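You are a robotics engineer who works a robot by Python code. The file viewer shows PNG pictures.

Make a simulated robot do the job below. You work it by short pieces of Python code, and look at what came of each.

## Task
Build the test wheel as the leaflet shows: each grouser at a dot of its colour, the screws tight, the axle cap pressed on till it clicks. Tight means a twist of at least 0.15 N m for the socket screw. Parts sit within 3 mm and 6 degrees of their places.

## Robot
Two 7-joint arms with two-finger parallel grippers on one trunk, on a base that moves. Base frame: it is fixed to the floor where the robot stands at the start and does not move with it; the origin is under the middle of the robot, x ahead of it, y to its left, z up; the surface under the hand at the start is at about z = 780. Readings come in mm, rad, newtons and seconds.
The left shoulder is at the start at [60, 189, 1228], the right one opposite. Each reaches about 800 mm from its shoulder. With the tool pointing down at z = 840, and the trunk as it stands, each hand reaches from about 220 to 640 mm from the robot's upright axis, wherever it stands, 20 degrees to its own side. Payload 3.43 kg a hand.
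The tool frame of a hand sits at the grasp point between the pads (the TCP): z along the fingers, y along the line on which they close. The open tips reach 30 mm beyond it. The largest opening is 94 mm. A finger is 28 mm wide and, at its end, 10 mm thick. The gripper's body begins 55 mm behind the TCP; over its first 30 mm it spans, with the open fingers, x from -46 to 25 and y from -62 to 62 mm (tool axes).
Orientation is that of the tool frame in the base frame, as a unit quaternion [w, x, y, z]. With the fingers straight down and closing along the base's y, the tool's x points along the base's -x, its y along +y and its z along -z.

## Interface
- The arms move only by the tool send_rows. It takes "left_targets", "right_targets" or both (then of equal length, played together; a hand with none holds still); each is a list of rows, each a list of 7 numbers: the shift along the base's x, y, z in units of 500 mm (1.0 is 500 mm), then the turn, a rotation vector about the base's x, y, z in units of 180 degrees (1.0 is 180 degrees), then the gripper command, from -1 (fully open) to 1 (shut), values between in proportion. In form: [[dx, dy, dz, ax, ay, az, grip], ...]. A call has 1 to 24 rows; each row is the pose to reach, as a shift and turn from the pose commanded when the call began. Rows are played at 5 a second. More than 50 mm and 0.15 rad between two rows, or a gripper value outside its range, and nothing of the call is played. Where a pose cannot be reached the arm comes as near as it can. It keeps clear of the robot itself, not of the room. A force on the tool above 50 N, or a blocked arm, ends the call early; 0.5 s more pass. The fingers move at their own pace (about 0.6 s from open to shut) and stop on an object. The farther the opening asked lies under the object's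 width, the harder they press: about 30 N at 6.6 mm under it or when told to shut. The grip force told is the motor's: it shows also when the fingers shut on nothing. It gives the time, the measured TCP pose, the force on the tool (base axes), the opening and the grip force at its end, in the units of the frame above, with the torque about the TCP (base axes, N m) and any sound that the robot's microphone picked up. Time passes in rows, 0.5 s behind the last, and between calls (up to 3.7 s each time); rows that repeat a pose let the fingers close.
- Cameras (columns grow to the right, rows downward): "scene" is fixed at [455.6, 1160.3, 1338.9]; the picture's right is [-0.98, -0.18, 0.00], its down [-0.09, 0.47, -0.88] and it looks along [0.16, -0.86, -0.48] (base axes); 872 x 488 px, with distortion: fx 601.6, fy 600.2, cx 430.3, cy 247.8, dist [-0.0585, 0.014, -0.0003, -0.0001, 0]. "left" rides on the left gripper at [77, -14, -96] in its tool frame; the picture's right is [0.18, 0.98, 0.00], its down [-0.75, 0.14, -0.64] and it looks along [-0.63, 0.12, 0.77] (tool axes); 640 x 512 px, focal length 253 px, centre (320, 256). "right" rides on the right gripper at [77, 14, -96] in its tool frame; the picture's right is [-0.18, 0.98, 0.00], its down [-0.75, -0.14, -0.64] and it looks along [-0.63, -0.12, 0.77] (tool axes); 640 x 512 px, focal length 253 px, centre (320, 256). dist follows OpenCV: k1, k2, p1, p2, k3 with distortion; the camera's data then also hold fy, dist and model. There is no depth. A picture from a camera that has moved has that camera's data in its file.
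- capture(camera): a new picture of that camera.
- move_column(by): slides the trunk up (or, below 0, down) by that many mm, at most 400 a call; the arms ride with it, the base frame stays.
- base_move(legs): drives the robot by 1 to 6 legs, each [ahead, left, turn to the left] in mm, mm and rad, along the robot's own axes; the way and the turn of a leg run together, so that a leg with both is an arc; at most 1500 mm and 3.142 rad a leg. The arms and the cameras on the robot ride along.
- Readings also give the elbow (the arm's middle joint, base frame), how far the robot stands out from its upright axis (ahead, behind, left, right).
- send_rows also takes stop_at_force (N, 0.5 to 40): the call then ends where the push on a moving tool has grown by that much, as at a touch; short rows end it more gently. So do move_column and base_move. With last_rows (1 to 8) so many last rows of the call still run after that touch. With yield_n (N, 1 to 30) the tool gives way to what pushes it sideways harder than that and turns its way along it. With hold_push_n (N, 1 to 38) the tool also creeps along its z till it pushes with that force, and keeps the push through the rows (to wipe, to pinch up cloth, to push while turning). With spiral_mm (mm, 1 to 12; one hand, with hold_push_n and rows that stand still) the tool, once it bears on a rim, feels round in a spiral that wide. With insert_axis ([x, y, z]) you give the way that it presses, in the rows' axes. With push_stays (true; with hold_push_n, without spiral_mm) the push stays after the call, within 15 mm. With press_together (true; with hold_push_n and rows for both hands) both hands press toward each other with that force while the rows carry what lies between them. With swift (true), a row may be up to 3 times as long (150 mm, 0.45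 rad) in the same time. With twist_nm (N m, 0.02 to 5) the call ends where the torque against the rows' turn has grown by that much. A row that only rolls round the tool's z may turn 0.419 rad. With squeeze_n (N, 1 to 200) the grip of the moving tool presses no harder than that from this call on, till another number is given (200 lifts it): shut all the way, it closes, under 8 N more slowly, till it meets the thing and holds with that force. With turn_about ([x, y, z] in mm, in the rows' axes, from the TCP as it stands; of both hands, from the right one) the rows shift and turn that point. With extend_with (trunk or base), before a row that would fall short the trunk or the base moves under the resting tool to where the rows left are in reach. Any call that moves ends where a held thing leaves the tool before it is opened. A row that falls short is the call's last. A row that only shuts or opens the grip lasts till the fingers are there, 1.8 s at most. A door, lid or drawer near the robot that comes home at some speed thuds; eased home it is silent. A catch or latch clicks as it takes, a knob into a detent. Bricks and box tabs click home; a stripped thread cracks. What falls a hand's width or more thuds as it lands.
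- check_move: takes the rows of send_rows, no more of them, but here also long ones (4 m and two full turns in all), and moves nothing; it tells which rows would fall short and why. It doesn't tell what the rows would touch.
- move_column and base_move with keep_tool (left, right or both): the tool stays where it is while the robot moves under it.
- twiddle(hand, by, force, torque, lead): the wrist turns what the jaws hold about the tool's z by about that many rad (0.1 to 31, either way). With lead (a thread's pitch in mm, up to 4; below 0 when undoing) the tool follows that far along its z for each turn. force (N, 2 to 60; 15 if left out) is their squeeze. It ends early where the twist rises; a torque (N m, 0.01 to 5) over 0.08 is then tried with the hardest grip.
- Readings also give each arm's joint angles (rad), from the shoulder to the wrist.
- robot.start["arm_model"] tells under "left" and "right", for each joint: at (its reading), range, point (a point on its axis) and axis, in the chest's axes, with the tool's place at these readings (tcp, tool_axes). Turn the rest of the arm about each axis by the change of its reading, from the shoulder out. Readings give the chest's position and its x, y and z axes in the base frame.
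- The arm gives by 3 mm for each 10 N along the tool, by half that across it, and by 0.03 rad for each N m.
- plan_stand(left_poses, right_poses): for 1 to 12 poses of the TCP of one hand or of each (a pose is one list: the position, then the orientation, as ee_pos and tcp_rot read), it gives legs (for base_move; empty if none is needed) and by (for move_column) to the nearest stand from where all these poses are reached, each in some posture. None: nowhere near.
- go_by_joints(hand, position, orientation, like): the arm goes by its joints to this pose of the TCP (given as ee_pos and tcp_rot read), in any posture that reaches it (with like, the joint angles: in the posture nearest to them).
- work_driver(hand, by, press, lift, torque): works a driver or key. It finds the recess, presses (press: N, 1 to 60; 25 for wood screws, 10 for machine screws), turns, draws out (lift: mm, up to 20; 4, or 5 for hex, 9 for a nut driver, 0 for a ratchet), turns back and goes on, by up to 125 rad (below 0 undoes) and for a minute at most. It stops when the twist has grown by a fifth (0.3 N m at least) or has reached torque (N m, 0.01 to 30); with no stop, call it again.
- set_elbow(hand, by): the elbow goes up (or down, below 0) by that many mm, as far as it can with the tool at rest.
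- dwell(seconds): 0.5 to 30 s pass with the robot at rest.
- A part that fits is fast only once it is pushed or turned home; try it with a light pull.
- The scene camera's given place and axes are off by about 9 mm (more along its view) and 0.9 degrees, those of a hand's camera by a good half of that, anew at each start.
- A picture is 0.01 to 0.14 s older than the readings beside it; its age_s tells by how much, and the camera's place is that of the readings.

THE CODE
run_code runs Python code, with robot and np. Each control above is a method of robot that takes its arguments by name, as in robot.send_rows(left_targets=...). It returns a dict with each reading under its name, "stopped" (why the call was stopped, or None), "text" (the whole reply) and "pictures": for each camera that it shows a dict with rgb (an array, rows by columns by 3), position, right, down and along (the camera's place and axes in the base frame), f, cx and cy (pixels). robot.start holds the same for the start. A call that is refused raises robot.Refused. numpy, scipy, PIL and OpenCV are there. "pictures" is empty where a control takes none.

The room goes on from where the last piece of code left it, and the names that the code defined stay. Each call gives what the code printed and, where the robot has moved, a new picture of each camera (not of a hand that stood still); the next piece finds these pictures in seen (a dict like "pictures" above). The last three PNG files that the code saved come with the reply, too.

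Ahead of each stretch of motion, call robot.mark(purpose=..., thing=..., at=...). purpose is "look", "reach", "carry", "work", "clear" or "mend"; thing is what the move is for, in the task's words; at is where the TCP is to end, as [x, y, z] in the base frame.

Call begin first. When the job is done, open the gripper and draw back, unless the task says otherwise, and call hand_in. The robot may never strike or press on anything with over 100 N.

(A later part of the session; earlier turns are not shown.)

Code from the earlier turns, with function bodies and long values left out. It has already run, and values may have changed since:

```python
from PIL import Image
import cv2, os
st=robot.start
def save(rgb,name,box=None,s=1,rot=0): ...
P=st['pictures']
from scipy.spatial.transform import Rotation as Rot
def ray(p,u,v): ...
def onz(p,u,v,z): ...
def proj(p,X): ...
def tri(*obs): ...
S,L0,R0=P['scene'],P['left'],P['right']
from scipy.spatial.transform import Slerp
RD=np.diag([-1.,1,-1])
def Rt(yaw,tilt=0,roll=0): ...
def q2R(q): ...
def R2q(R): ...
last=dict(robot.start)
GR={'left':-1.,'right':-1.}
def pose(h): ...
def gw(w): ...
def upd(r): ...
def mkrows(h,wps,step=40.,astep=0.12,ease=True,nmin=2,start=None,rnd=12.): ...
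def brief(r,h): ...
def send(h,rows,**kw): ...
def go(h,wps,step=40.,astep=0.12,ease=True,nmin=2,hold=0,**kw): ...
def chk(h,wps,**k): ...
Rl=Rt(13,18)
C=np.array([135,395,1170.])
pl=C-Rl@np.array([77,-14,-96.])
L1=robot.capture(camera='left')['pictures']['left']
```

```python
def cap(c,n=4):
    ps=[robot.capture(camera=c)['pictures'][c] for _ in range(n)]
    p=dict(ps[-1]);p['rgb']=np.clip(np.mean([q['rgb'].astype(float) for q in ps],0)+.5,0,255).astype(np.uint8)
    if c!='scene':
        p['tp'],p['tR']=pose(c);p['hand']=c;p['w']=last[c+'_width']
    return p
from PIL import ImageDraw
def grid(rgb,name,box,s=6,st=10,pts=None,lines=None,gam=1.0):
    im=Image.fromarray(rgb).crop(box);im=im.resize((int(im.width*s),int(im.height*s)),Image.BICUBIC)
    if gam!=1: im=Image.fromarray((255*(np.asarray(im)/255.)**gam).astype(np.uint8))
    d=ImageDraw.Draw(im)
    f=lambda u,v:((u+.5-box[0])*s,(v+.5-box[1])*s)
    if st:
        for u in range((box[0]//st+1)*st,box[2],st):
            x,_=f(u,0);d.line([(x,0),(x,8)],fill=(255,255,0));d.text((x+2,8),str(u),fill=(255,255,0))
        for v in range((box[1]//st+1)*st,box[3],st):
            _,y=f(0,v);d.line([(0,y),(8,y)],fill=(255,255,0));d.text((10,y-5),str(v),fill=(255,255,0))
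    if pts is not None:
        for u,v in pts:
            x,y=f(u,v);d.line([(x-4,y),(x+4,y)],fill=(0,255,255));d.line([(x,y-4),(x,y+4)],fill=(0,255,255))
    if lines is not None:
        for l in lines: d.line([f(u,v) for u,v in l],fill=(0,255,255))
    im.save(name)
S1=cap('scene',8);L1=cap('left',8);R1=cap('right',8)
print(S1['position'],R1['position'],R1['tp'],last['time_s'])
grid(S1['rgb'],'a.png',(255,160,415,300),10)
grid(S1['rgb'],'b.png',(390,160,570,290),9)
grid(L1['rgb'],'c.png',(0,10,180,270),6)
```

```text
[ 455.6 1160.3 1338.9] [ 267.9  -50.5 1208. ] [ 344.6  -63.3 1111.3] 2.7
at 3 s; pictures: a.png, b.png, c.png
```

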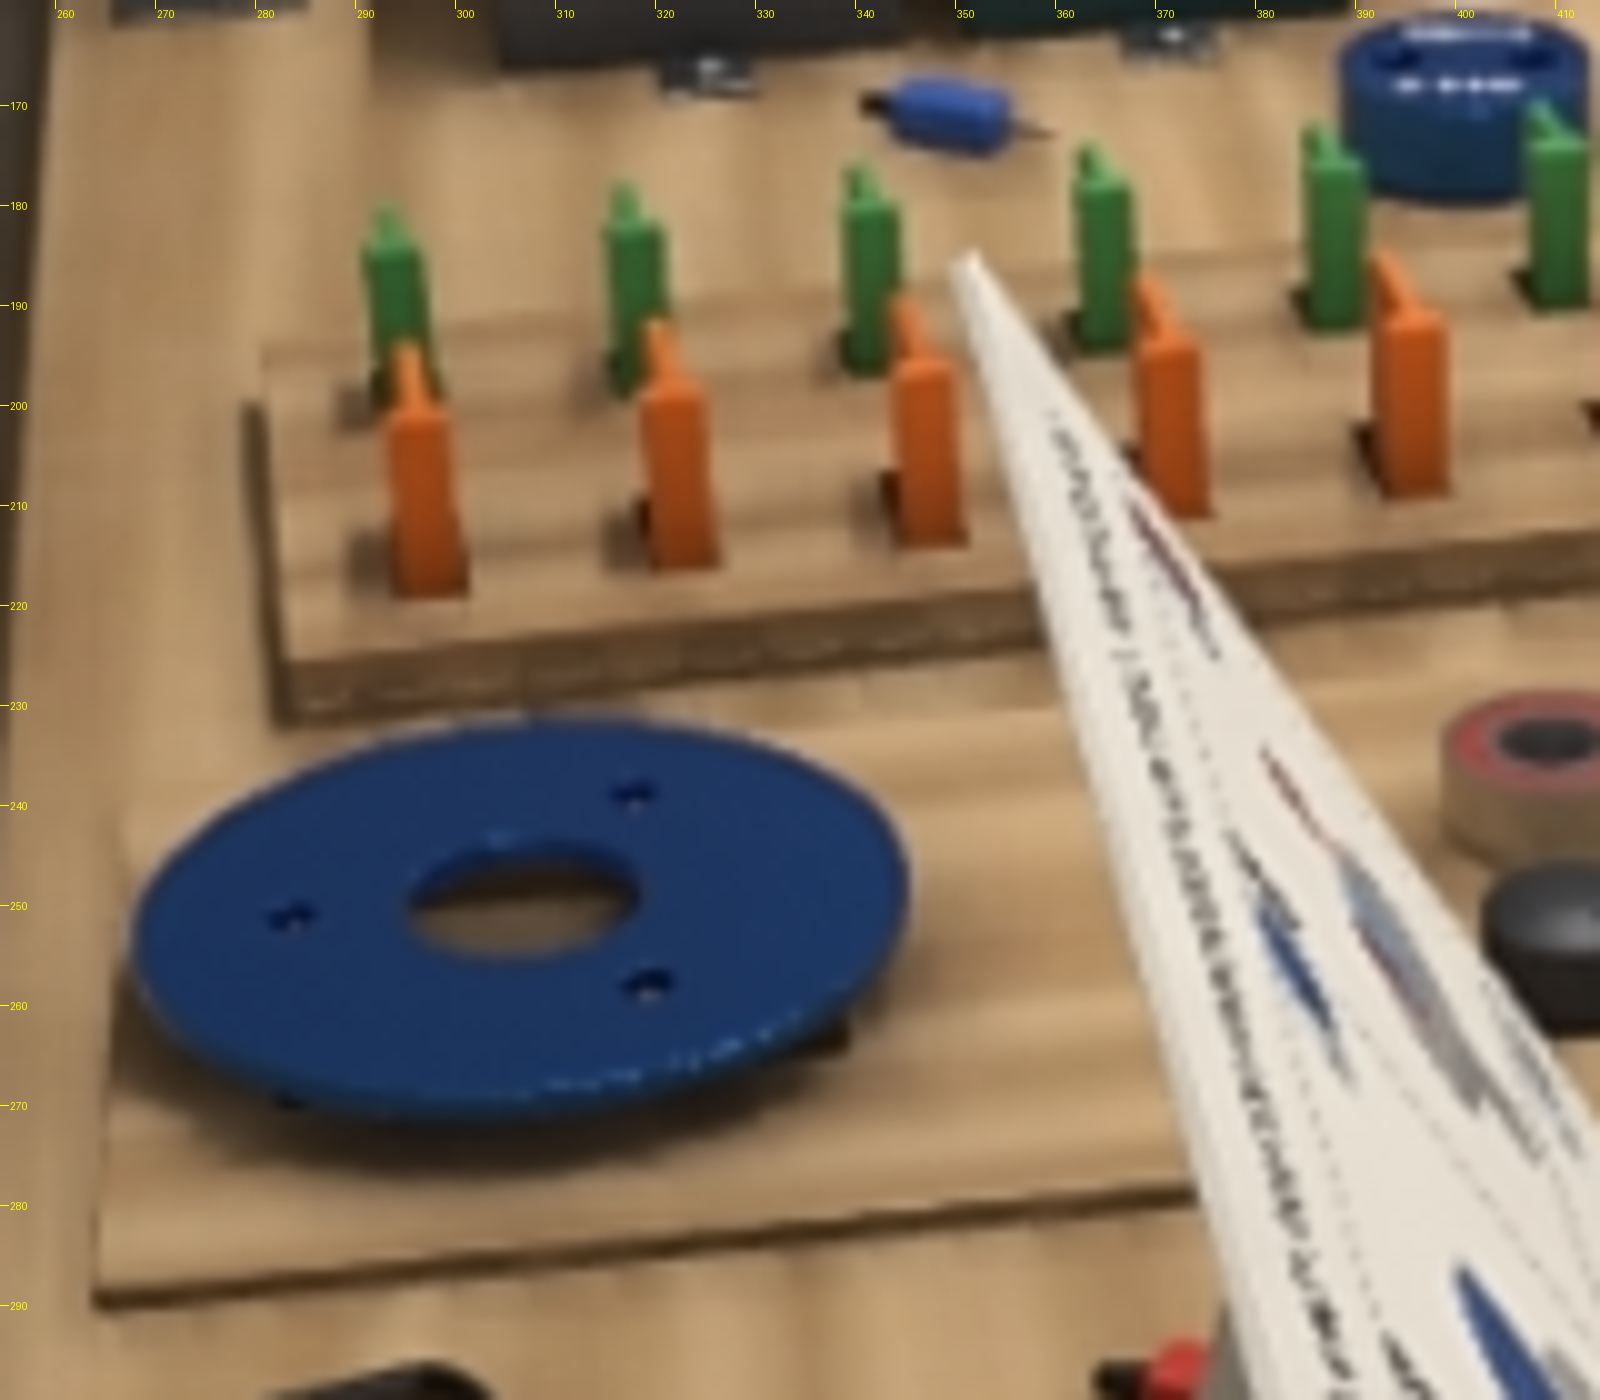

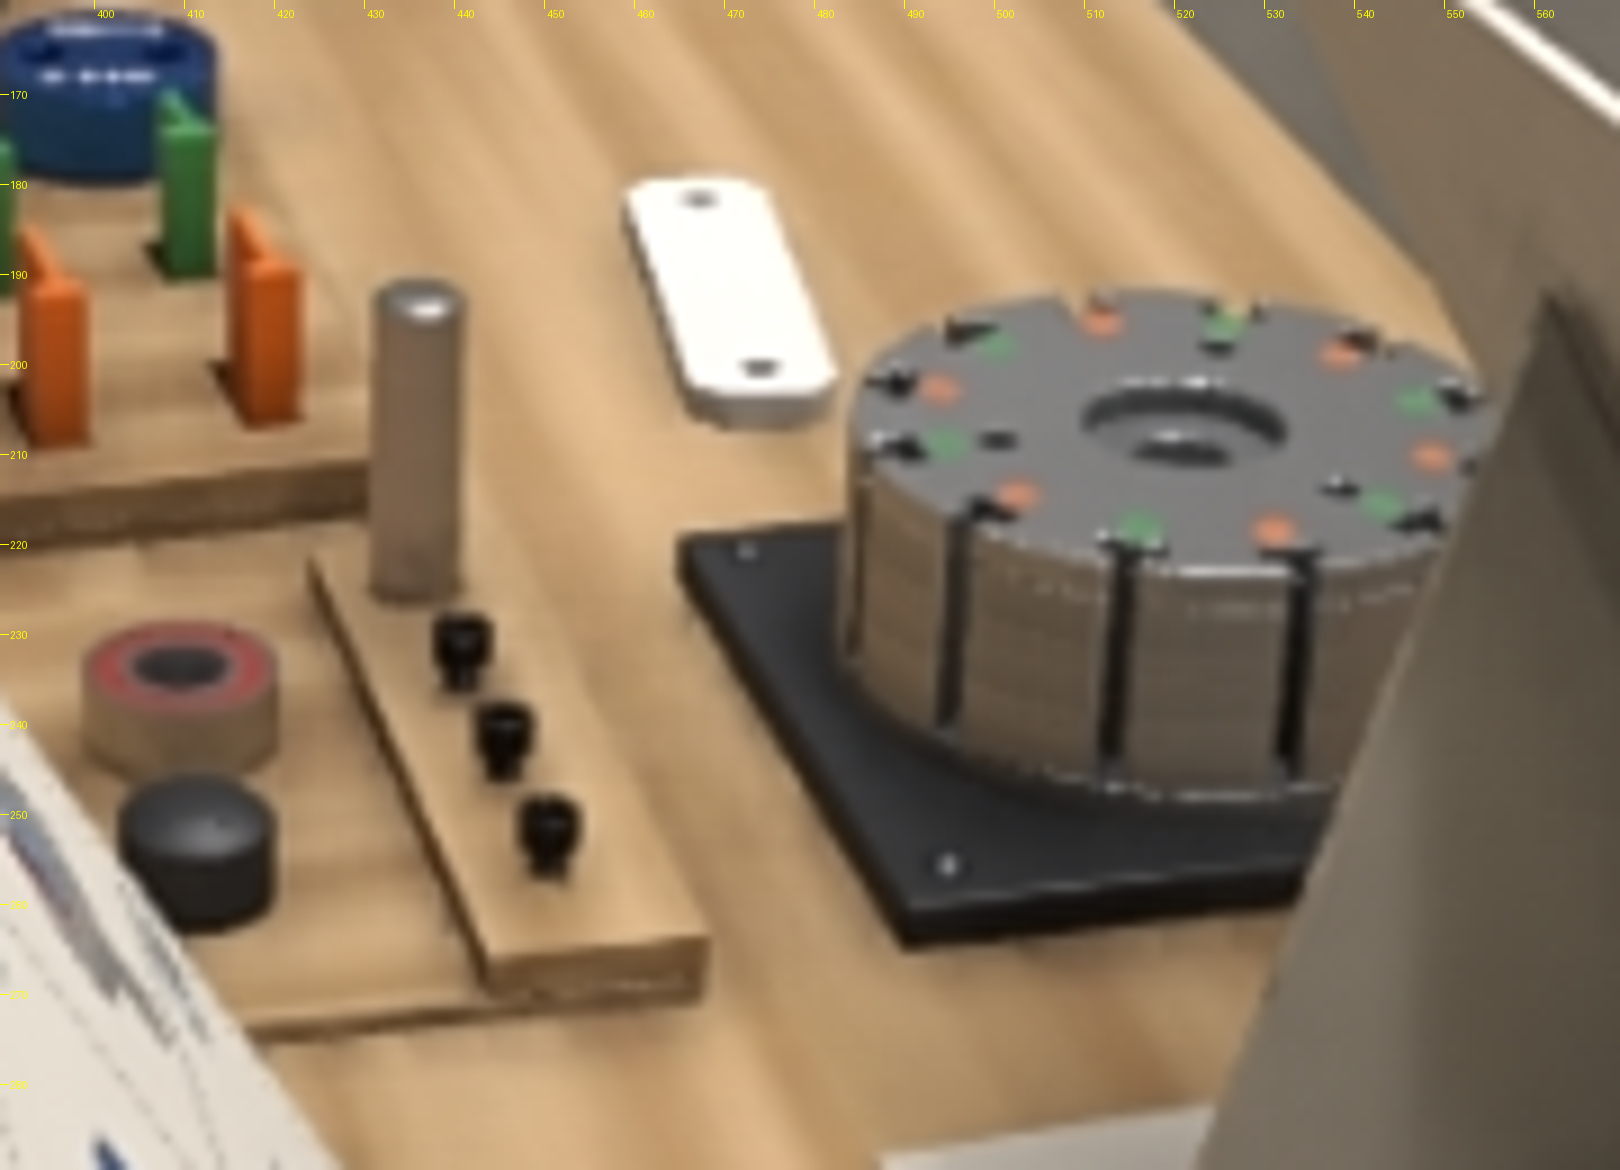

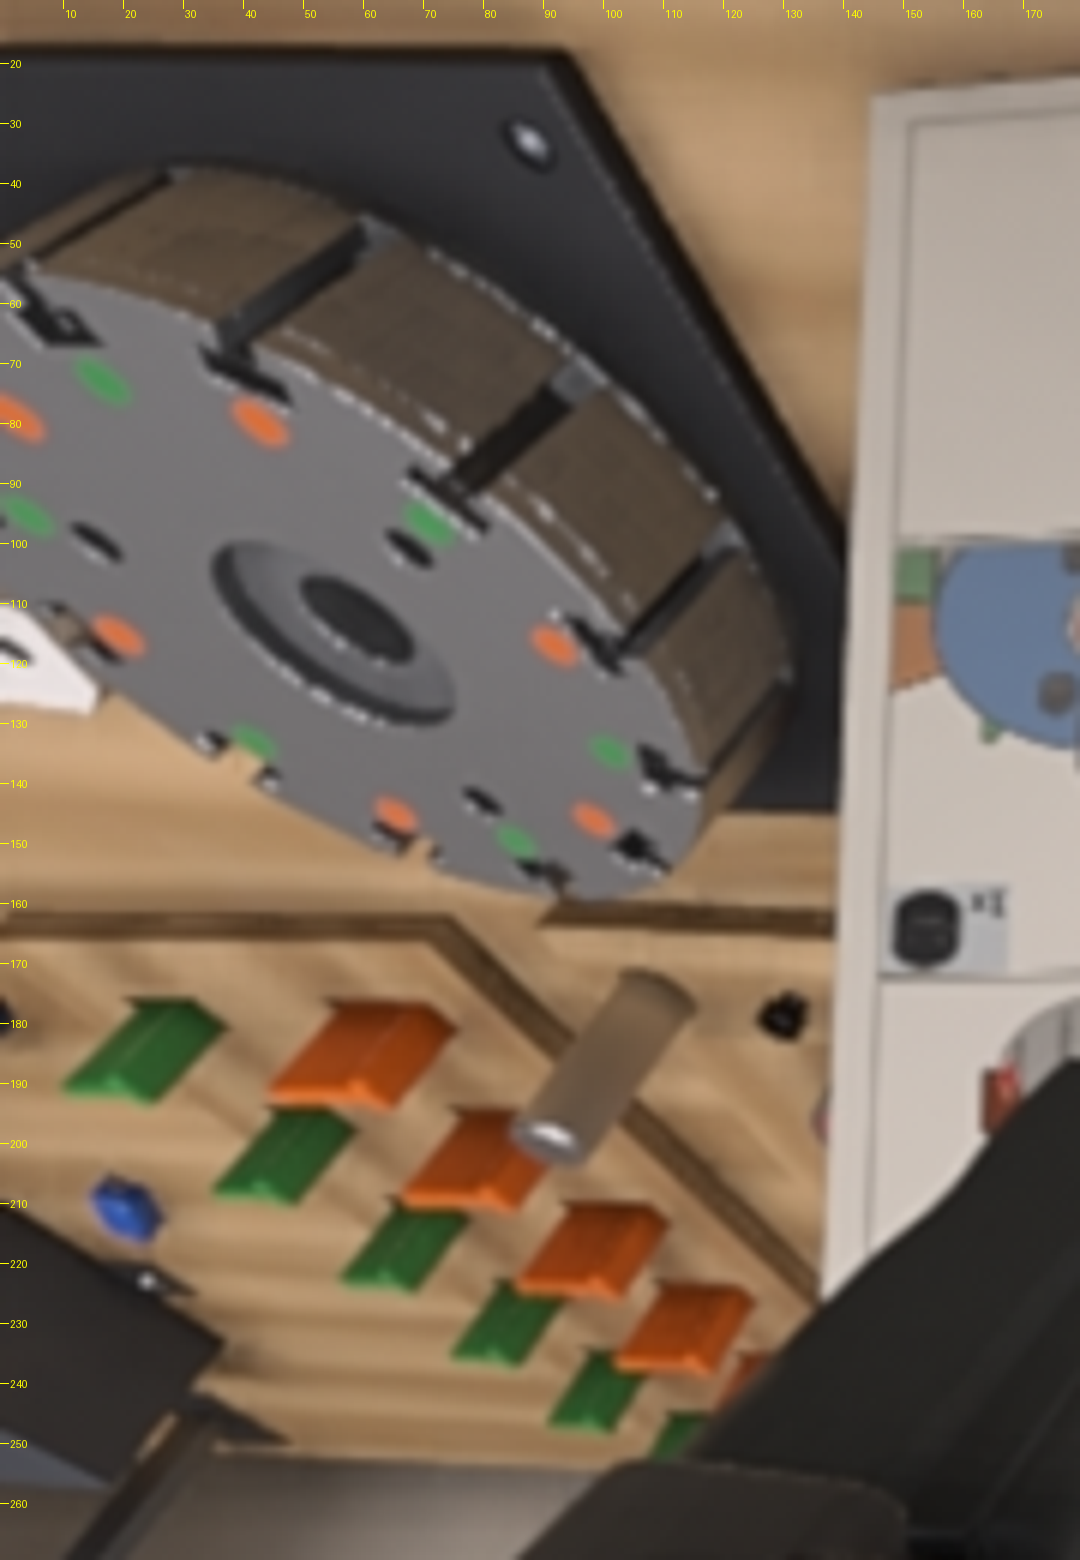

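```python
from scipy import ndimage as ndi
from scipy.optimize import least_squares
L0=dict(P['left']);L0['tp']=np.array(st['left_ee_pos']);L0['tR']=q2R(st['left_tcp_rot']);L0['hand']='left'
R0=dict(P['right']);R0['tp']=np.array(st['right_ee_pos']);R0['tR']=q2R(st['right_tcp_rot']);R0['hand']='right'
def camintool(p):
    return p['tR'].T@(p['position']-p['tp']),p['tR'].T@np.stack([p['right'],p['down'],p['along']],1)
for p in (L0,L1,R0,R1): print(camintool(p)[0],np.round(camintool(p)[1].T,4).tolist())
def dots(p,box,amin=3):
    a=p['rgb'].astype(float);r,g,b=a[...,0],a[...,1],a[...,2];out=[]
    m0=np.zeros(r.shape,bool);m0[box[1]:box[3],box[0]:box[2]]=1
    for c,sc,th in (('o',r-g,55),('g',g-(r+b)/2,20)):
        lab,n=ndi.label((sc>th)&m0)
        for i in range(1,n+1):
            m=lab==i
            if m.sum()<amin: continue
            md=ndi.binary_dilation(m,iterations=1);w=np.clip(sc-0.4*sc[m].max(),0,None)*md
            v,u=ndi.center_of_mass(w);out.append((c,round(u,2),round(v,2),int(m.sum())))
    return out
for n,p,b in (('S',S1,(488,190,556,224)),('L0',L0,(70,30,215,180)),('L1',L1,(0,60,112,155)),('R',R1,(410,135,505,220))):
    print(n,dots(p,b))
grid(L0['rgb'],'a.png',(0,0,280,290),5)
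grid(R1['rgb'],'b.png',(290,80,600,320),5)
```

```text
[ 77.59 -14.9  -95.45] [[0.1857, 0.9826, 0.0009], [-0.753, 0.1428, -0.6423], [-0.6313, 0.1186, 0.7664]]
[ 75.9  -14.   -96.73] [[0.1832, 0.9831, 0.0018], [-0.7534, 0.1416, -0.6421], [-0.6315, 0.1163, 0.7666]]
[ 76.89  12.89 -96.62] [[-0.1844, 0.9829, 0.0031], [-0.7527, -0.1392, -0.6435], [-0.632, -0.121, 0.7655]]
[ 76.89  12.8  -96.55] [[-0.1844, 0.9829, 0.0021], [-0.753, -0.1399, -0.6429], [-0.6316, -0.1201, 0.7659]]
S [('o', np.float64(511.77), np.float64(195.24), 3), ('o', np.float64(531.24), np.float64(218.45), 4), ('g', np.float64(525.67), np.float64(195.59), 6), ('g', np.float64(500.37), np.float64(197.92), 7), ('g', np.float64(546.98), np.float64(204.14), 8), ('g', np.float64(494.7), np.float64(208.9), 9), ('g', np.float64(543.15), np.float64(215.61), 7), ('g', np.float64(516.3), np.float64(218.06), 11)]
L0 [('o', np.float64(137.17), np.float64(60.94), 47), ('o', np.float64(94.89), np.float64(74.46), 47), ('o', np.float64(183.76), np.float64(103.07), 33), ('o', np.float64(105.83), np.float64(125.22), 35), ('o', np.float64(185.24), np.float64(148.35), 22), ('o', np.float64(149.19), np.float64(157.5), 27), ('g', np.float64(110.82), np.float64(59.63), 54), ('g', np.float64(164.43), np.float64(77.62), 44), ('g', np.float64(93.75), np.float64(99.15), 48), ('g', np.float64(190.57), np.float64(128.72), 31), ('g', np.float64(126.13), np.float64(145.97), 36), ('g', np.float64(170.16), np.float64(158.28), 29)]
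L1 [('o', np.float64(2.51), np.float64(79.27), 32), ('o', np.float64(42.85), np.float64(79.99), 39), ('o', np.float64(19.35), np.float64(115.4), 28), ('o', np.float64(91.97), np.float64(117.15), 26), ('o', np.float64(65.59), np.float64(145.36), 19), ('o', np.float64(98.5), np.float64(146.22), 19), ('g', np.float64(16.66), np.float64(73.06), 48), ('g', np.float64(4.14), np.float64(95.42), 39), ('g', np.float64(70.96), np.float64(96.88), 40), ('g', np.float64(41.94), np.float64(133.18), 27), ('g', np.float64(101.27), np.float64(134.88), 25), ('g', np.float64(85.58), np.float64(149.81), 23)]
R [('o', np.float64(464.37), np.float64(150.99), 20), ('o', np.float64(490.64), np.float64(167.78), 17), ('o', np.float64(427.2), np.float64(171.12), 14), ('o', np.float64(478.14), np.float64(200.42), 13), ('g', np.float64(481.92), np.float64(155.01), 30), ('g', np.float64(443.94), np.float64(157.13), 28), ('g', np.float64(488.92), np.float64(184.48), 25), ('g', np.float64(462.08), np.float64(211.53), 18)]
at 3 s; pictures: a.png, b.png
```

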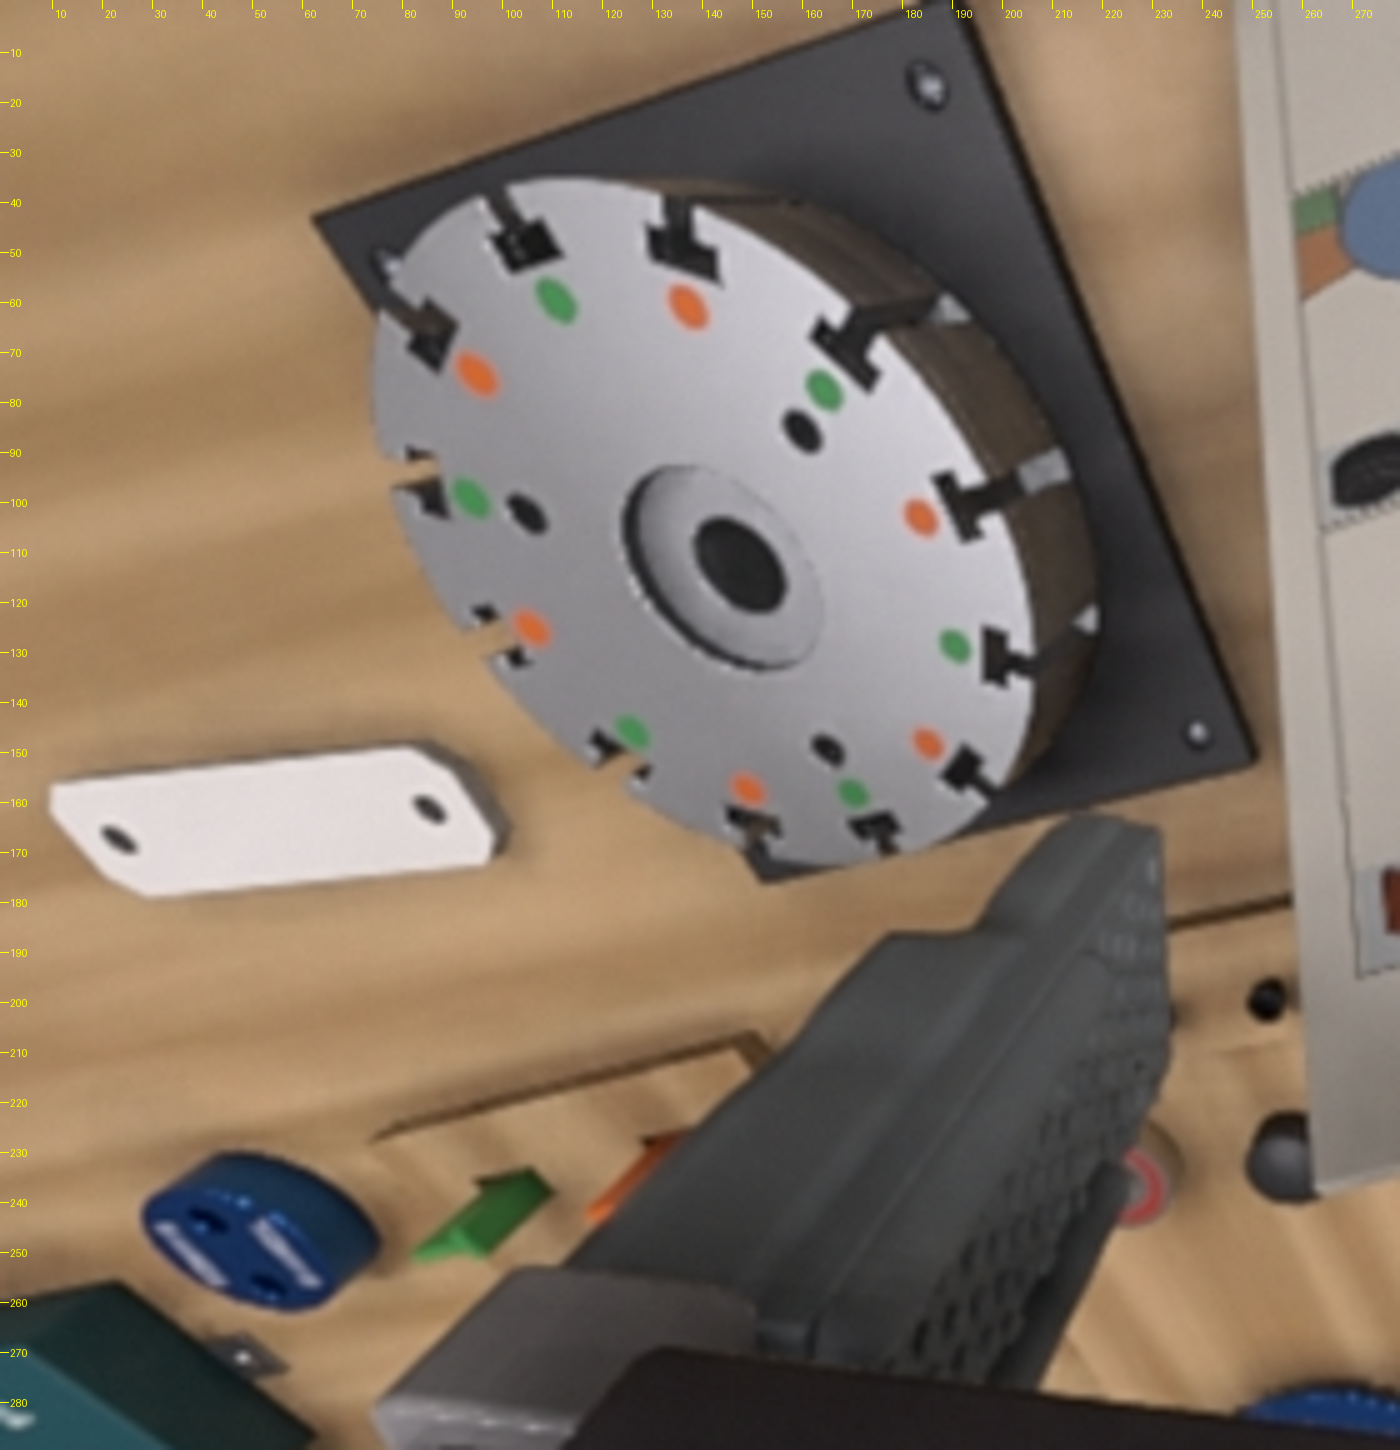

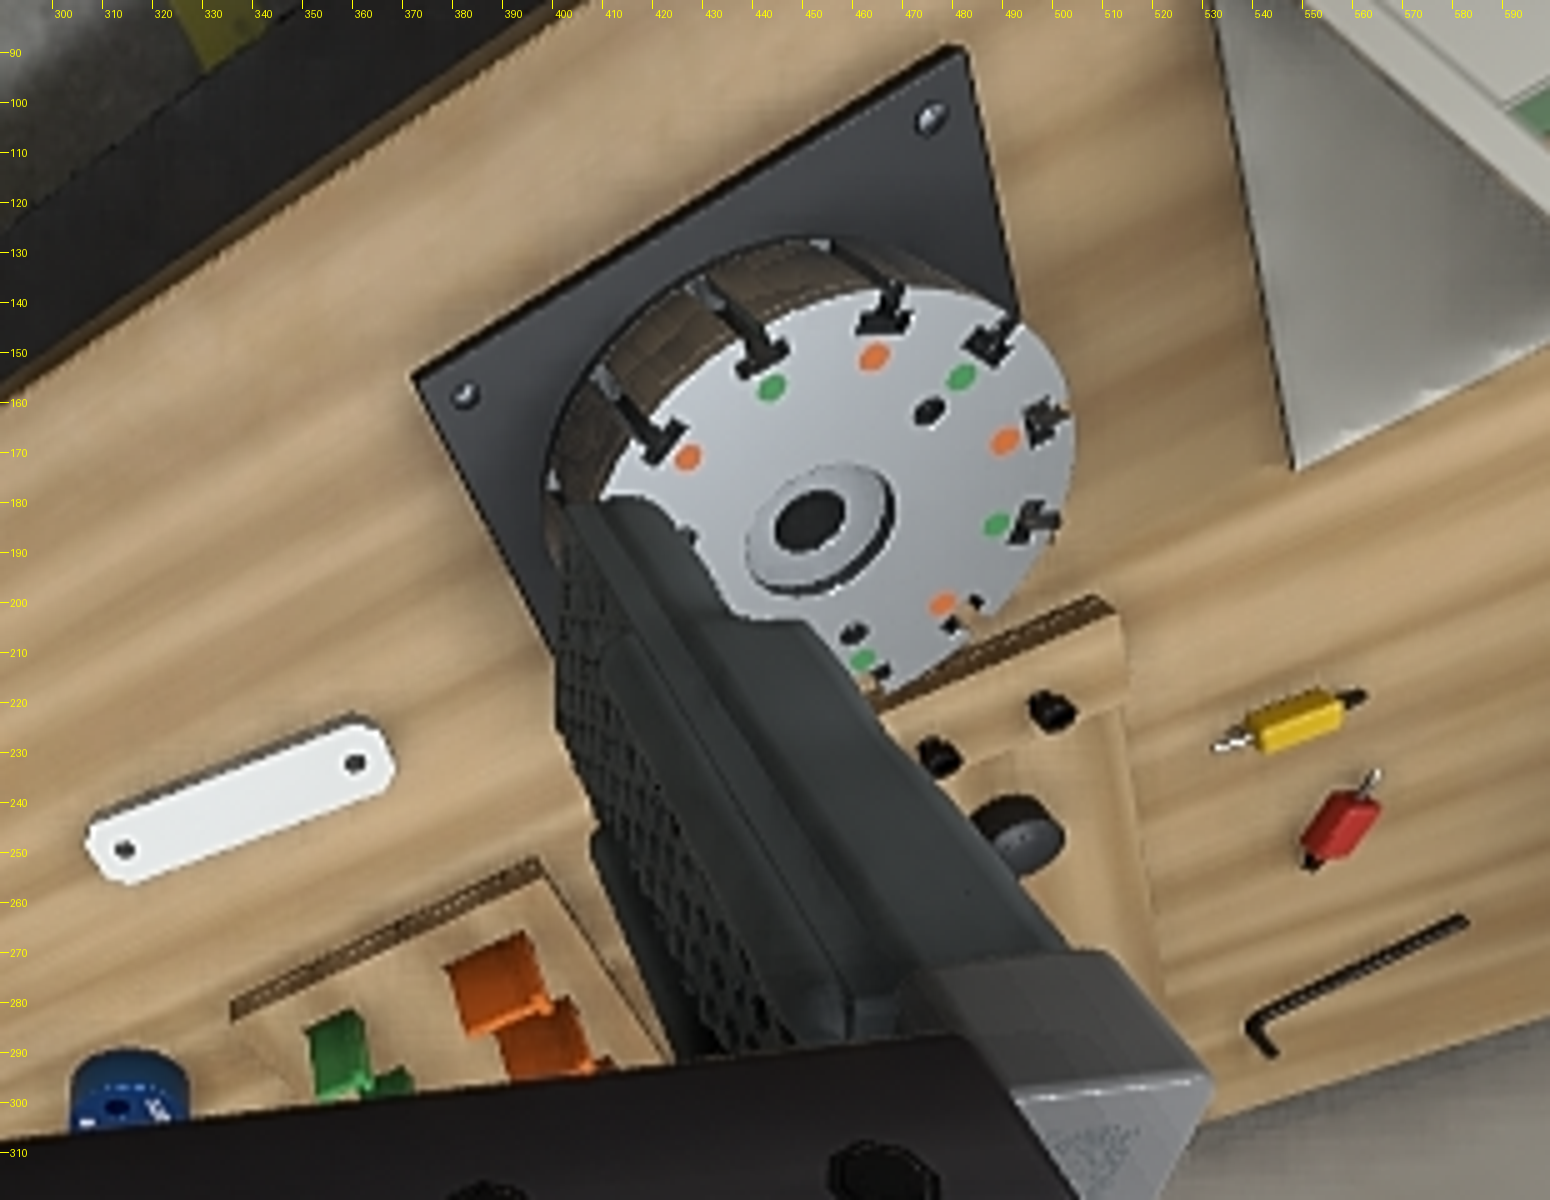

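```python
def corr(p,d):
    """apply mount correction d (t in cam axes mm, rotvec in cam axes)"""
    M=np.stack([p['right'],p['down'],p['along']],1);u,_,vt=np.linalg.svd(M);M=u@vt
    q=dict(p);q['position']=np.array(p['position'])+M@d[:3];M2=M@Rot.from_rotvec(d[3:6]).as_matrix()
    q['right'],q['down'],q['along']=M2.T;return q
def hubpt(H,k,r=None,dz=0):
    a=np.radians(H[4]+30*np.asarray(k,float));r=H[3] if r is None else r
    return np.stack([H[0]+r*np.cos(a),H[1]+r*np.sin(a),H[2]+dz+0*a],-1)
D={'L0':[(u,v) for c,u,v,n in dots(L0,(70,30,215,180))],'L1':[(u,v) for c,u,v,n in dots(L1,(0,60,112,155)) if u>8],'R':[(u,v) for c,u,v,n in dots(R1,(410,135,505,220))],
   'S':[(511.77,195.24),(531.24,218.45),(525.67,195.59),(500.37,197.92),(546.98,204.14),(494.7,208.9),(543.15,215.61),(516.3,218.06),(493.9,202.8),(502.7,214.5),(548.5,210.2),(538.5,198.9)]}
I={'L0':L0,'L1':L1,'R':R1,'S':S1};CI={'L0':0,'L1':0,'R':1,'S':2}
for n in D:
    X=np.array([onz(I[n],u,v,840) for u,v in D[n]]);print(n,X.mean(0));print(X[:,:2].round(0).tolist())
```

```text
L0 [458.14 113.6  840.  ]
[[405.0, 119.0], [427.0, 71.0], [437.0, 162.0], [479.0, 65.0], [490.0, 157.0], [511.0, 108.0], [409.0, 92.0], [415.0, 145.0], [452.0, 61.0], [464.0, 167.0], [501.0, 82.0], [507.0, 135.0]]
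L1 [468.7  119.73 840.  ]
[[413.0, 116.0], [486.0, 61.0], [444.0, 159.0], [518.0, 104.0], [496.0, 153.0], [417.0, 89.0], [423.0, 142.0], [507.0, 79.0], [471.0, 163.0], [513.0, 132.0]]
R [456.94 137.3  840.  ]
[[418.0, 127.0], [450.0, 169.0], [438.0, 78.0], [502.0, 162.0], [429.0, 152.0], [422.0, 100.0], [477.0, 172.0], [519.0, 140.0]]
S [475.9   68.13 840.  ]
[[498.0, 16.0], [454.0, 119.0], [469.0, 13.0], [519.0, 34.0], [426.0, 48.0], [526.0, 89.0], [432.0, 102.0], [482.0, 123.0], [530.0, 61.0], [509.0, 112.0], [422.0, 76.0], [443.0, 25.0]]
at 3 s; pictures: none, as the robot has not moved
```

```python
Ph=np.degrees(np.arctan2(135-113.6,507-458.1));print(Ph)   # green dot k=0
obsD=[]
for n in D:
    X=np.array([onz(I[n],u,v,840) for u,v in D[n]])[:,:2]
    s=np.linalg.lstsq(np.c_[2*X,np.ones(len(X))],(X**2).sum(1),rcond=None)[0];c=s[:2]
    for x,uv in zip(X,D[n]):
        k=int(np.round((np.degrees(np.arctan2(*(x-c)[::-1]))-Ph)/30))%12;obsD.append((n,k,uv))
pts={'w1':{'S':(474,200.3),'L0':(85.5,161.3),'R':(360.6,232.2)},'w2':{'S':(467.4,181.6),'L0':(23.3,167.3),'R':(314.5,249.4)},
 'bolt_nl':{'L0':(185,16.5),'R':(475.6,103.2),'L1':(87.3,33.2)},'bolt_fl':{'L0':(239,146.3),'S':(495,255.8)},'bolt_nr':{'L0':(77,53),'R':(382.7,158.6)},
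 'axle':{'S':(436,193.2),'L1':(90.7,199.7)},'s1':{'S':(440.9,229.6),'L1':(129.3,179.5)},'s2':{'S':(445.6,239.4),'R':(478,231.5)},'s3':{'S':(450.4,249.8),'R':(500.6,222.3),'L0':(252.7,199.8)},
 'cap':{'S':(411.4,250.5),'R':(494.5,248.2),'L0':(256.8,233.2)},'brg':{'S':(409.6,233.6),'L0':(224,237.2)},
 'tab':{'S':(325.6,166.2),'L0':(48,271),'L1':(24,223)},'key1':{'S':(319,327),'R':(582.5,263.3)},'key2':{'S':(281.5,301.7),'R':(544.3,290.3)},
 'o1':{'S':(419.7,189),'L1':(62,191.5),'R':(398.5,281)},'g1':{'S':(410.4,173.4),'L1':(21,190.7),'L0':(94,248.8),'R':(362,296.3)},
 'o2':{'S':(395.5,191),'L1':(83,208.7)},'o3':{'S':(371,193.3),'L1':(100.6,223.7)},'o4':{'S':(346.5,195.6),'L1':(116,236.7)},
 'g2':{'S':(388,175.4),'L1':(45.5,207.8)},'g3':{'S':(365,177.5),'L1':(66,222.7)},'g4':{'S':(341.5,179.6),'L1':(83,235.3)},'g5':{'S':(318,181.8),'L1':(98.5,246.5)}}
pts['tab'].pop('S');pts['tab']['S']=(371.7,163)
names=list(pts);X0=np.array([tri(*[(I[n],*uv) for n,uv in pts[k].items()])[0] for k in names])
def res(x):
    C=x[:18].reshape(3,6);H=x[18:23];X=x[23:].reshape(-1,3);Q={n:corr(I[n],C[CI[n]]) for n in I};r=[]
    for n,k,uv in obsD: r+=list((proj(Q[n],hubpt(H,k))[0]-uv)/0.3)
    for i,k in enumerate(names):
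        for n,uv in pts[k].items(): r+=list((proj(Q[n],X[i])[0]-uv)/0.7)
    for c,(a,b) in enumerate([(3,.005),(3,.005),(6,.009)]): r+=list(C[c,:3]/a)+list(C[c,3:]/b)
    return np.array(r)
x0=np.r_[np.zeros(18),460,116,840,53,Ph,X0.ravel()]
s=least_squares(res,x0,loss='soft_l1');x=s.x
print(np.sqrt(np.mean(s.fun**2)));CC=x[:18].reshape(3,6);print(CC[:,:3],np.degrees(CC[:,3:]));H=x[18:23];print(H)
for k,X in zip(names,x[23:].reshape(-1,3)): print(k,X)
Sc=corr(S1,CC[2])
```

```text
23.635524027513014
4.474593690080181
[[-1.82  2.41  2.77]
 [ 1.85 -1.28 -2.4 ]
 [ 9.71  1.05 14.44]] [[-0.56 -0.02  0.17]
 [-0.04  0.53 -0.44]
 [-0.63  0.33 -0.76]]
[461.01 120.35 851.92  51.37  23.3 ]
w1 [563.51 -18.22 791.48]
w2 [ 591.06 -116.94  791.24]
bolt_nl [367.14 157.6  794.69]
bolt_fl [497.4  213.74 794.26]
bolt_nr [423.53  26.77 794.76]
axle [622.14 120.88 864.02]
s1 [603.79 163.84 809.1 ]
s2 [588.41 200.71 809.58]
s3 [573.46 237.33 809.6 ]
cap [641.81 245.39 805.15]
brg [659.1 187.1 807.6]
tab [799.84 -66.85 837.78]
key1 [737.05 464.87 784.78]
key2 [817.69 414.55 785.29]
o1 [668.06  47.78 835.68]
g1 [704.67 -30.47 834.98]
o2 [713.35  67.95 834.96]
o3 [758.85  87.98 834.86]
o4 [803.24 108.9  835.24]
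g2 [748.34  -9.18 834.78]
g3 [793.19  11.72 834.83]
g4 [839.11  30.37 833.92]
g5 [883.52  51.27 833.86]
at 3 s; pictures: none, as the robot has not moved
```

```python
pts['tab'].pop('S')
X0=np.array([tri(*[(I[n],*uv) for n,uv in pts[k].items()])[0] for k in names])
x0=np.r_[np.zeros(18),460,116,840,53,Ph,X0.ravel()]
s=least_squares(res,x0,loss='soft_l1');x=s.x
print(np.sqrt(np.mean(s.fun**2)),np.abs(s.fun).max());CC=x[:18].reshape(3,6);print(CC[:,:3],np.degrees(CC[:,3:]));H=x[18:23];print(H)
PT=dict(zip(names,x[23:].reshape(-1,3)))
for k,X in PT.items(): print(k,X)
Sc=corr(S1,CC[2]);L0c=corr(L0,CC[0]);L1c=corr(L1,CC[0]);R1c=corr(R1,CC[1])
def circ(X):
    X=np.array(X)[:,:2];s=np.linalg.lstsq(np.c_[2*X,np.ones(len(X))],(X**2).sum(1),rcond=None)[0];r=np.sqrt(s[2]+s[0]**2+s[1]**2)
    return s[:2],r,np.linalg.norm(X-s[:2],axis=1).std()
for z in (795,800,805):
    print(z,'cover',circ([onz(Sc,u,v,z) for u,v in [(267.8,253),(272,245),(283,237.5),(298,232.6),(312,231.3),(328,233),(341,239.5),(345.4,248),(341,257.5),(327,265),(305,269),(287,268),(273,262)]]),
     'hole',circ([onz(Sc,u,v,z) for u,v in [(295.3,250),(300,245),(308,243.4),(316,245),(318.7,249),(314,253.7),(305,255.5),(298,254)]]))
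    print([onz(Sc,u,v,z) for u,v in [(283.5,251),(317.8,239),(319.3,258)]])
print('rim',circ([onz(L0c,u,v,H[2]) for u,v in [(74,75),(84,48),(112,35.3),(150,45),(186,75),(204,115),(204,146),(184,170),(140,164),(108,143),(84,110)]]))
print('recess',circ([onz(L0c,u,v,H[2]) for u,v in [(124,105),(135,92.7),(151,98),(164,120),(153,133.5),(134,124)]]))
print('holes',[onz(L0c,u,v,H[2])-[*H[:2],0] for u,v in [(160,85.6),(105,102.3),(165,149.3)]])
for n,uv in dict(tr1=(264,289),tr2=(467,270),tr3=(282,232),wall=(245,350),wall2=(262,130),e1=(830,487),e2=(770,425),e3=(550,195)).items(): print(n,onz(Sc,*uv,782))
for uv in [(290,157),(400,82),(178,207),(480,30)]: print('edge',onz(R1c,*uv,782))
```

```text
3.8868583344015004 55.8694494650702
[[-1.85  2.73  3.37]
 [ 2.32 -0.87 -2.18]
 [ 9.65  0.62 14.2 ]] [[-0.56 -0.04  0.16]
 [-0.06  0.51 -0.44]
 [-0.64  0.31 -0.76]]
[461.57 120.49 852.1   51.34  23.29]
w1 [564.08 -18.12 791.62]
w2 [ 591.65 -116.85  791.36]
bolt_nl [367.77 157.71 794.88]
bolt_fl [497.96 213.74 794.38]
bolt_nr [424.13  26.93 794.96]
axle [622.73 120.94 864.2 ]
s1 [604.37 163.9  809.27]
s2 [588.97 200.77 809.74]
s3 [573.97 237.34 809.76]
cap [642.31 245.39 805.27]
brg [659.67 187.06 807.65]
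tab [646.13   7.68 945.03]
key1 [737.64 464.81 784.85]
key2 [818.32 414.53 785.37]
o1 [668.65  47.84 835.85]
g1 [705.25 -30.43 835.12]
o2 [714.01  67.94 835.1 ]
o3 [759.52  87.95 834.99]
o4 [803.93 108.87 835.36]
g2 [749.06  -9.26 834.9 ]
g3 [793.92  11.64 834.94]
g4 [839.86  30.28 834.03]
g5 [884.29  51.17 833.96]
795 cover (array([831.6 , 262.19]), np.float64(69.04910616842619), np.float64(0.6313629458802028)) hole (array([832.04, 262.32]), np.float64(21.566675352208485), np.float64(0.5011312016668272))
[array([870.9 , 276.86, 795.  ]), array([826.27, 221.3 , 795.  ]), array([799.75, 287.06, 795.  ])]
800 cover (array([828.03, 270.43]), np.float64(68.40561768640832), np.float64(0.6254790929790883)) hole (array([828.46, 270.56]), np.float64(21.365689301073736), np.float64(0.4964610158506588))
[array([866.97, 284.97, 800.  ]), array([822.75, 229.92, 800.  ]), array([796.48, 295.07, 800.  ])]
805 cover (array([824.45, 278.68]), np.float64(67.76212920438678), np.float64(0.6195952400779817)) hole (array([824.89, 278.8 ]), np.float64(21.164703249919132), np.float64(0.4917908300344411))
[array([863.03, 293.07, 805.  ]), array([819.23, 238.55, 805.  ]), array([793.2 , 303.08, 805.  ])]
rim (array([460.03, 122.21]), np.float64(68.36496568830918), np.float64(0.8750368126707108))
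recess (array([460.62, 121.64]), np.float64(20.88484805020741), np.float64(0.30179407152395266))
holes [array([-32.88,  24.5 , 852.1 ]), array([ -4.99, -39.67, 852.1 ]), array([ 36.58,  16.03, 852.1 ])]
tr1 [863.11 381.66 782.  ]
tr2 [542.48 252.16 782.  ]
tr3 [913.17 186.39 782.  ]
wall [823.65 535.18 782.  ]
wall2 [1213.69 -383.83  782.  ]
e1 [ 79.73 632.88 782.  ]
e2 [120.27 544.03 782.  ]
e3 [ 403.33 -103.33  782.  ]
edge [ 399.27 -121.94  782.  ]
edge [325.81  54.82 782.  ]
edge [ 453.06 -353.91  782.  ]
edge [287.94 152.51 782.  ]
at 3 s; pictures: none, as the robot has not moved
```

```python
pts.pop('tab');names=list(pts)
X0=np.array([tri(*[(I[n],*uv) for n,uv in pts[k].items()])[0] for k in names])
x0=np.r_[np.zeros(18),460,116,840,53,Ph,X0.ravel()]
s=least_squares(res,x0,loss='soft_l1');x=s.x
print(np.sqrt(np.mean(s.fun**2)),np.abs(s.fun).max());CC=x[:18].reshape(3,6);print(CC[:,:3],np.degrees(CC[:,3:]));H=x[18:23];print(H)
PT=dict(zip(names,x[23:].reshape(-1,3)))
for k,X in PT.items(): print(k,X)
Sc=corr(S1,CC[2]);L0c=corr(L0,CC[0]);L1c=corr(L1,CC[0]);R1c=corr(R1,CC[1])
for z in (795,800,805):
    print(z,'cover',circ([onz(Sc,u,v,z) for u,v in [(267.8,253),(272,245),(283,237.5),(298,232.6),(312,231.3),(328,233),(341,239.5),(345.4,248),(341,257.5),(327,265),(305,269),(287,268),(273,262)]]),
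     'hole',circ([onz(Sc,u,v,z) for u,v in [(295.3,250),(300,245),(308,243.4),(316,245),(318.7,249),(314,253.7),(305,255.5),(298,254)]]))
    print([onz(Sc,u,v,z) for u,v in [(283.5,251),(317.8,239),(319.3,258)]])
print('rim',circ([onz(L0c,u,v,H[2]) for u,v in [(74,75),(84,48),(112,35.3),(150,45),(186,75),(204,115),(204,146),(184,170),(140,164),(108,143),(84,110)]]))
print('recess',circ([onz(L0c,u,v,H[2]) for u,v in [(124,105),(135,92.7),(151,98),(164,120),(153,133.5),(134,124)]]))
print('holes',[onz(L0c,u,v,H[2])-[*H[:2],0] for u,v in [(160,85.6),(105,102.3),(165,149.3)]])
for n,uv in dict(tr1=(264,289),tr2=(467,270),tr3=(282,232),wall=(245,350),wall2=(262,130),e1=(830,487),e2=(770,425),e3=(550,195)).items(): print(n,onz(Sc,*uv,780))
for uv in [(290,157),(400,82),(178,207),(480,30)]: print('edge',onz(R1c,*uv,780))
qd=R2q(Rt(24))
print(robot.plan_stand(right_poses=[[*p,*qd] for p in [(461,120,900),(930,72,840),(890,150,840),(830,265,830)]]))
print(robot.plan_stand(left_poses=[[*p,*qd] for p in [(461,120,900),(930,72,840),(890,150,840),(830,265,830)]]))
```

```text
0.4727383613079833 2.164890677950374
[[-1.75  2.73  2.95]
 [ 2.15 -1.09 -2.35]
 [ 9.21  0.58 12.99]] [[-0.59 -0.01  0.2 ]
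 [-0.05  0.51 -0.42]
 [-0.66  0.33 -0.76]]
[461.44 120.59 851.82  51.38  23.28]
w1 [564.02 -18.13 791.22]
w2 [ 591.6  -116.96  790.91]
bolt_nl [367.56 157.91 794.54]
bolt_fl [497.91 214.   794.1 ]
bolt_nr [423.94  26.99 794.55]
axle [622.78 121.01 863.88]
s1 [604.4  164.06 808.94]
s2 [588.99 200.96 809.4 ]
s3 [574.03 237.58 809.45]
cap [642.49 245.63 804.97]
brg [659.81 187.22 807.35]
key1 [737.89 465.26 784.53]
key2 [818.64 414.91 785.03]
o1 [668.74  47.88 835.46]
g1 [705.36 -30.47 834.71]
o2 [714.13  68.01 834.72]
o3 [759.7   88.03 834.62]
o4 [804.15 108.95 835.  ]
g2 [749.18  -9.23 834.48]
g3 [794.1   11.67 834.53]
g4 [840.09  30.32 833.62]
g5 [884.57  51.22 833.56]
795 cover (array([831.62, 263.05]), np.float64(69.04875277331982), np.float64(0.6254678047635881)) hole (array([832.06, 263.17]), np.float64(21.56618847250339), np.float64(0.4953219499081358))
[array([870.94, 277.72, 795.  ]), array([826.28, 222.16, 795.  ]), array([799.78, 287.9 , 795.  ])]
800 cover (array([828.05, 271.29]), np.float64(68.40600129952614), np.float64(0.6196455366243627)) hole (array([828.49, 271.4 ]), np.float64(21.365436121896664), np.float64(0.49071116549099125))
[array([867.01, 285.82, 800.  ]), array([822.76, 230.78, 800.  ]), array([796.52, 295.91, 800.  ])]
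805 cover (array([824.49, 279.52]), np.float64(67.76324982572233), np.float64(0.613823268485152)) hole (array([824.92, 279.64]), np.float64(21.164683771330616), np.float64(0.4861003810739287))
[array([863.08, 293.92, 805.  ]), array([819.24, 239.39, 805.  ]), array([793.25, 303.91, 805.  ])]
rim (array([459.91, 122.32]), np.float64(68.439391566418), np.float64(0.8765874782574411))
recess (array([460.5 , 121.73]), np.float64(20.90820235258288), np.float64(0.30228886205384226))
holes [array([-32.91,  24.52, 851.82]), array([ -5.02, -39.71, 851.82]), array([ 36.65,  16.01, 851.82])]
tr1 [864.7  379.73 780.  ]
tr2 [542.75 249.72 780.  ]
tr3 [914.85 183.8  780.  ]
wall [825.16 533.82 780.  ]
wall2 [1216.02 -387.95  780.  ]
e1 [ 78.   631.89 780.  ]
e2 [118.72 542.66 780.  ]
e3 [ 402.93 -107.02  780.  ]
edge [ 399.53 -122.28  780.  ]
edge [325.77  55.32 780.  ]
edge [ 453.48 -355.28  780.  ]
edge [287.75 153.49 780.  ]
{'stopped': None, 'text': 'legs: None\nby: None', 'legs': None, 'by': None, 'pictures': {}}
{'stopped': None, 'text': 'legs: None\nby: None', 'legs': None, 'by': None, 'pictures': {}}
at 3 s; pictures: scene
```

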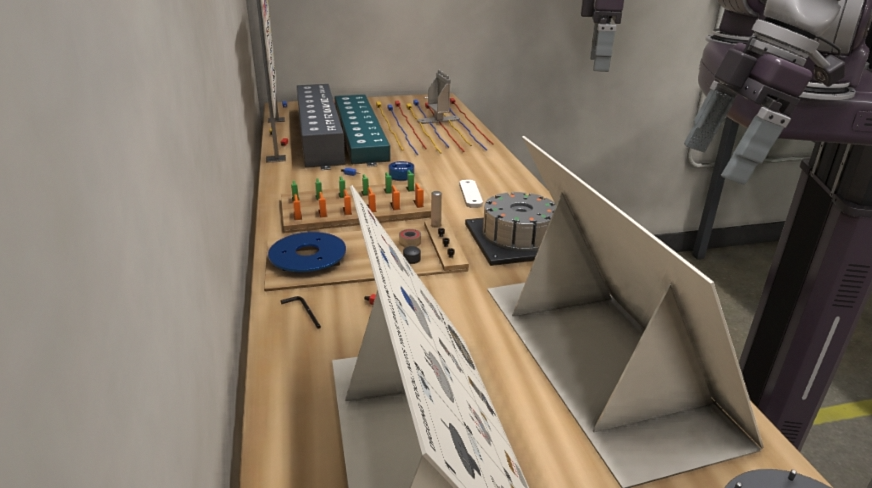

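```python
TH=24.0
def B(u,w,z):
    c,s=np.cos(np.radians(TH)),np.sin(np.radians(TH));return np.array([u*c-w*s,u*s+w*c,z])
def toB(p):
    c,s=np.cos(np.radians(TH)),np.sin(np.radians(TH));return np.array([p[0]*c+p[1]*s,-p[0]*s+p[1]*c,p[2]])
for k,X in PT.items(): print(k,toB(X))
for h in ('right','left'):
  for tilt in (0,15,30):
    for u in (680,730,780,830,880):
        r=robot.plan_stand(**{h+'_poses':[[*B(u,-280,845).tolist(),*R2q(Rt(24,tilt))]]})
        print(h,tilt,u,r['legs'],r['by'])
```

```text
w1 [ 507.88 -245.97  791.22]
w2 [ 492.88 -347.47  790.91]
bolt_nl [400.01  -5.25 794.54]
bolt_fl [541.91  -7.01 794.1 ]
bolt_nr [ 398.27 -147.78  794.55]
axle [ 618.16 -142.76  863.88]
s1 [618.88 -95.95 808.94]
s2 [619.81 -55.98 809.4 ]
s3 [621.04 -16.44 809.45]
cap [686.85 -36.93 804.97]
brg [678.92 -97.34 807.35]
key1 [863.34 124.91 784.53]
key2 [916.63  46.07 785.03]
o1 [ 630.4  -228.26  835.46]
g1 [ 631.99 -314.74  834.71]
o2 [ 680.05 -228.33  834.72]
o3 [ 729.82 -228.58  834.62]
o4 [ 778.95 -227.55  835.  ]
g2 [ 680.65 -313.15  834.48]
g3 [ 730.19 -312.32  834.53]
g4 [ 779.79 -314.    833.62]
g5 [ 828.93 -313.    833.56]
right 0 680 [[75.0, -75.0, 0.0], [0.0, 0.0, 1.047]] -200.0
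right 0 730 [[150.0, -225.0, 0.0], [0.0, 0.0, 1.571]] -200.0
right 0 780 None None
right 0 830 None None
right 0 880 None None
right 15 680 [[75.0, 0.0, 0.0], [0.0, 0.0, 0.524]] -200.0
right 15 730 [[75.0, -75.0, 0.0], [0.0, 0.0, 1.047]] -200.0
right 15 780 [[150.0, -225.0, 0.0], [0.0, 0.0, 1.571]] -200.0
right 15 830 None None
right 15 880 None None
right 30 680 [[75.0, 0.0, 0.0], [0.0, 0.0, 0.524]] -100.0
right 30 730 [[75.0, 0.0, 0.0], [0.0, 0.0, 0.524]] -200.0
right 30 780 [[75.0, -75.0, 0.0], [0.0, 0.0, 1.047]] -200.0
right 30 830 [[150.0, -225.0, 0.0], [0.0, 0.0, 1.571]] -200.0
right 30 880 None None
left 0 680 [[75.0, 0.0, 0.0], [0.0, 0.0, -1.047]] -100.0
left 0 730 [[150.0, -75.0, 0.0], [0.0, 0.0, -1.047]] 0.0
left 0 780 [[150.0, -75.0, 0.0], [0.0, 0.0, -1.047]] -200.0
left 0 830 [[150.0, -75.0, 0.0], [0.0, 0.0, -1.047]] -100.0
left 0 880 None None
left 15 680 [[75.0, -75.0, 0.0], [0.0, 0.0, -0.524]] -100.0
left 15 730 [[75.0, 0.0, 0.0], [0.0, 0.0, -1.047]] -100.0
left 15 780 [[150.0, -75.0, 0.0], [0.0, 0.0, -1.047]] 0.0
left 15 830 [[150.0, -75.0, 0.0], [0.0, 0.0, -1.047]] -200.0
left 15 880 [[150.0, -75.0, 0.0], [0.0, 0.0, -1.047]] -200.0
left 30 680 [[150.0, -225.0, 0.0]] 0.0
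left 30 730 [[150.0, -225.0, 0.0]] -200.0
left 30 780 [[75.0, 0.0, 0.0], [0.0, 0.0, -1.047]] -100.0
left 30 830 [[150.0, -75.0, 0.0], [0.0, 0.0, -1.047]] -100.0
left 30 880 [[150.0, -75.0, 0.0], [0.0, 0.0, -1.047]] -200.0
at 3 s; pictures: scene
```

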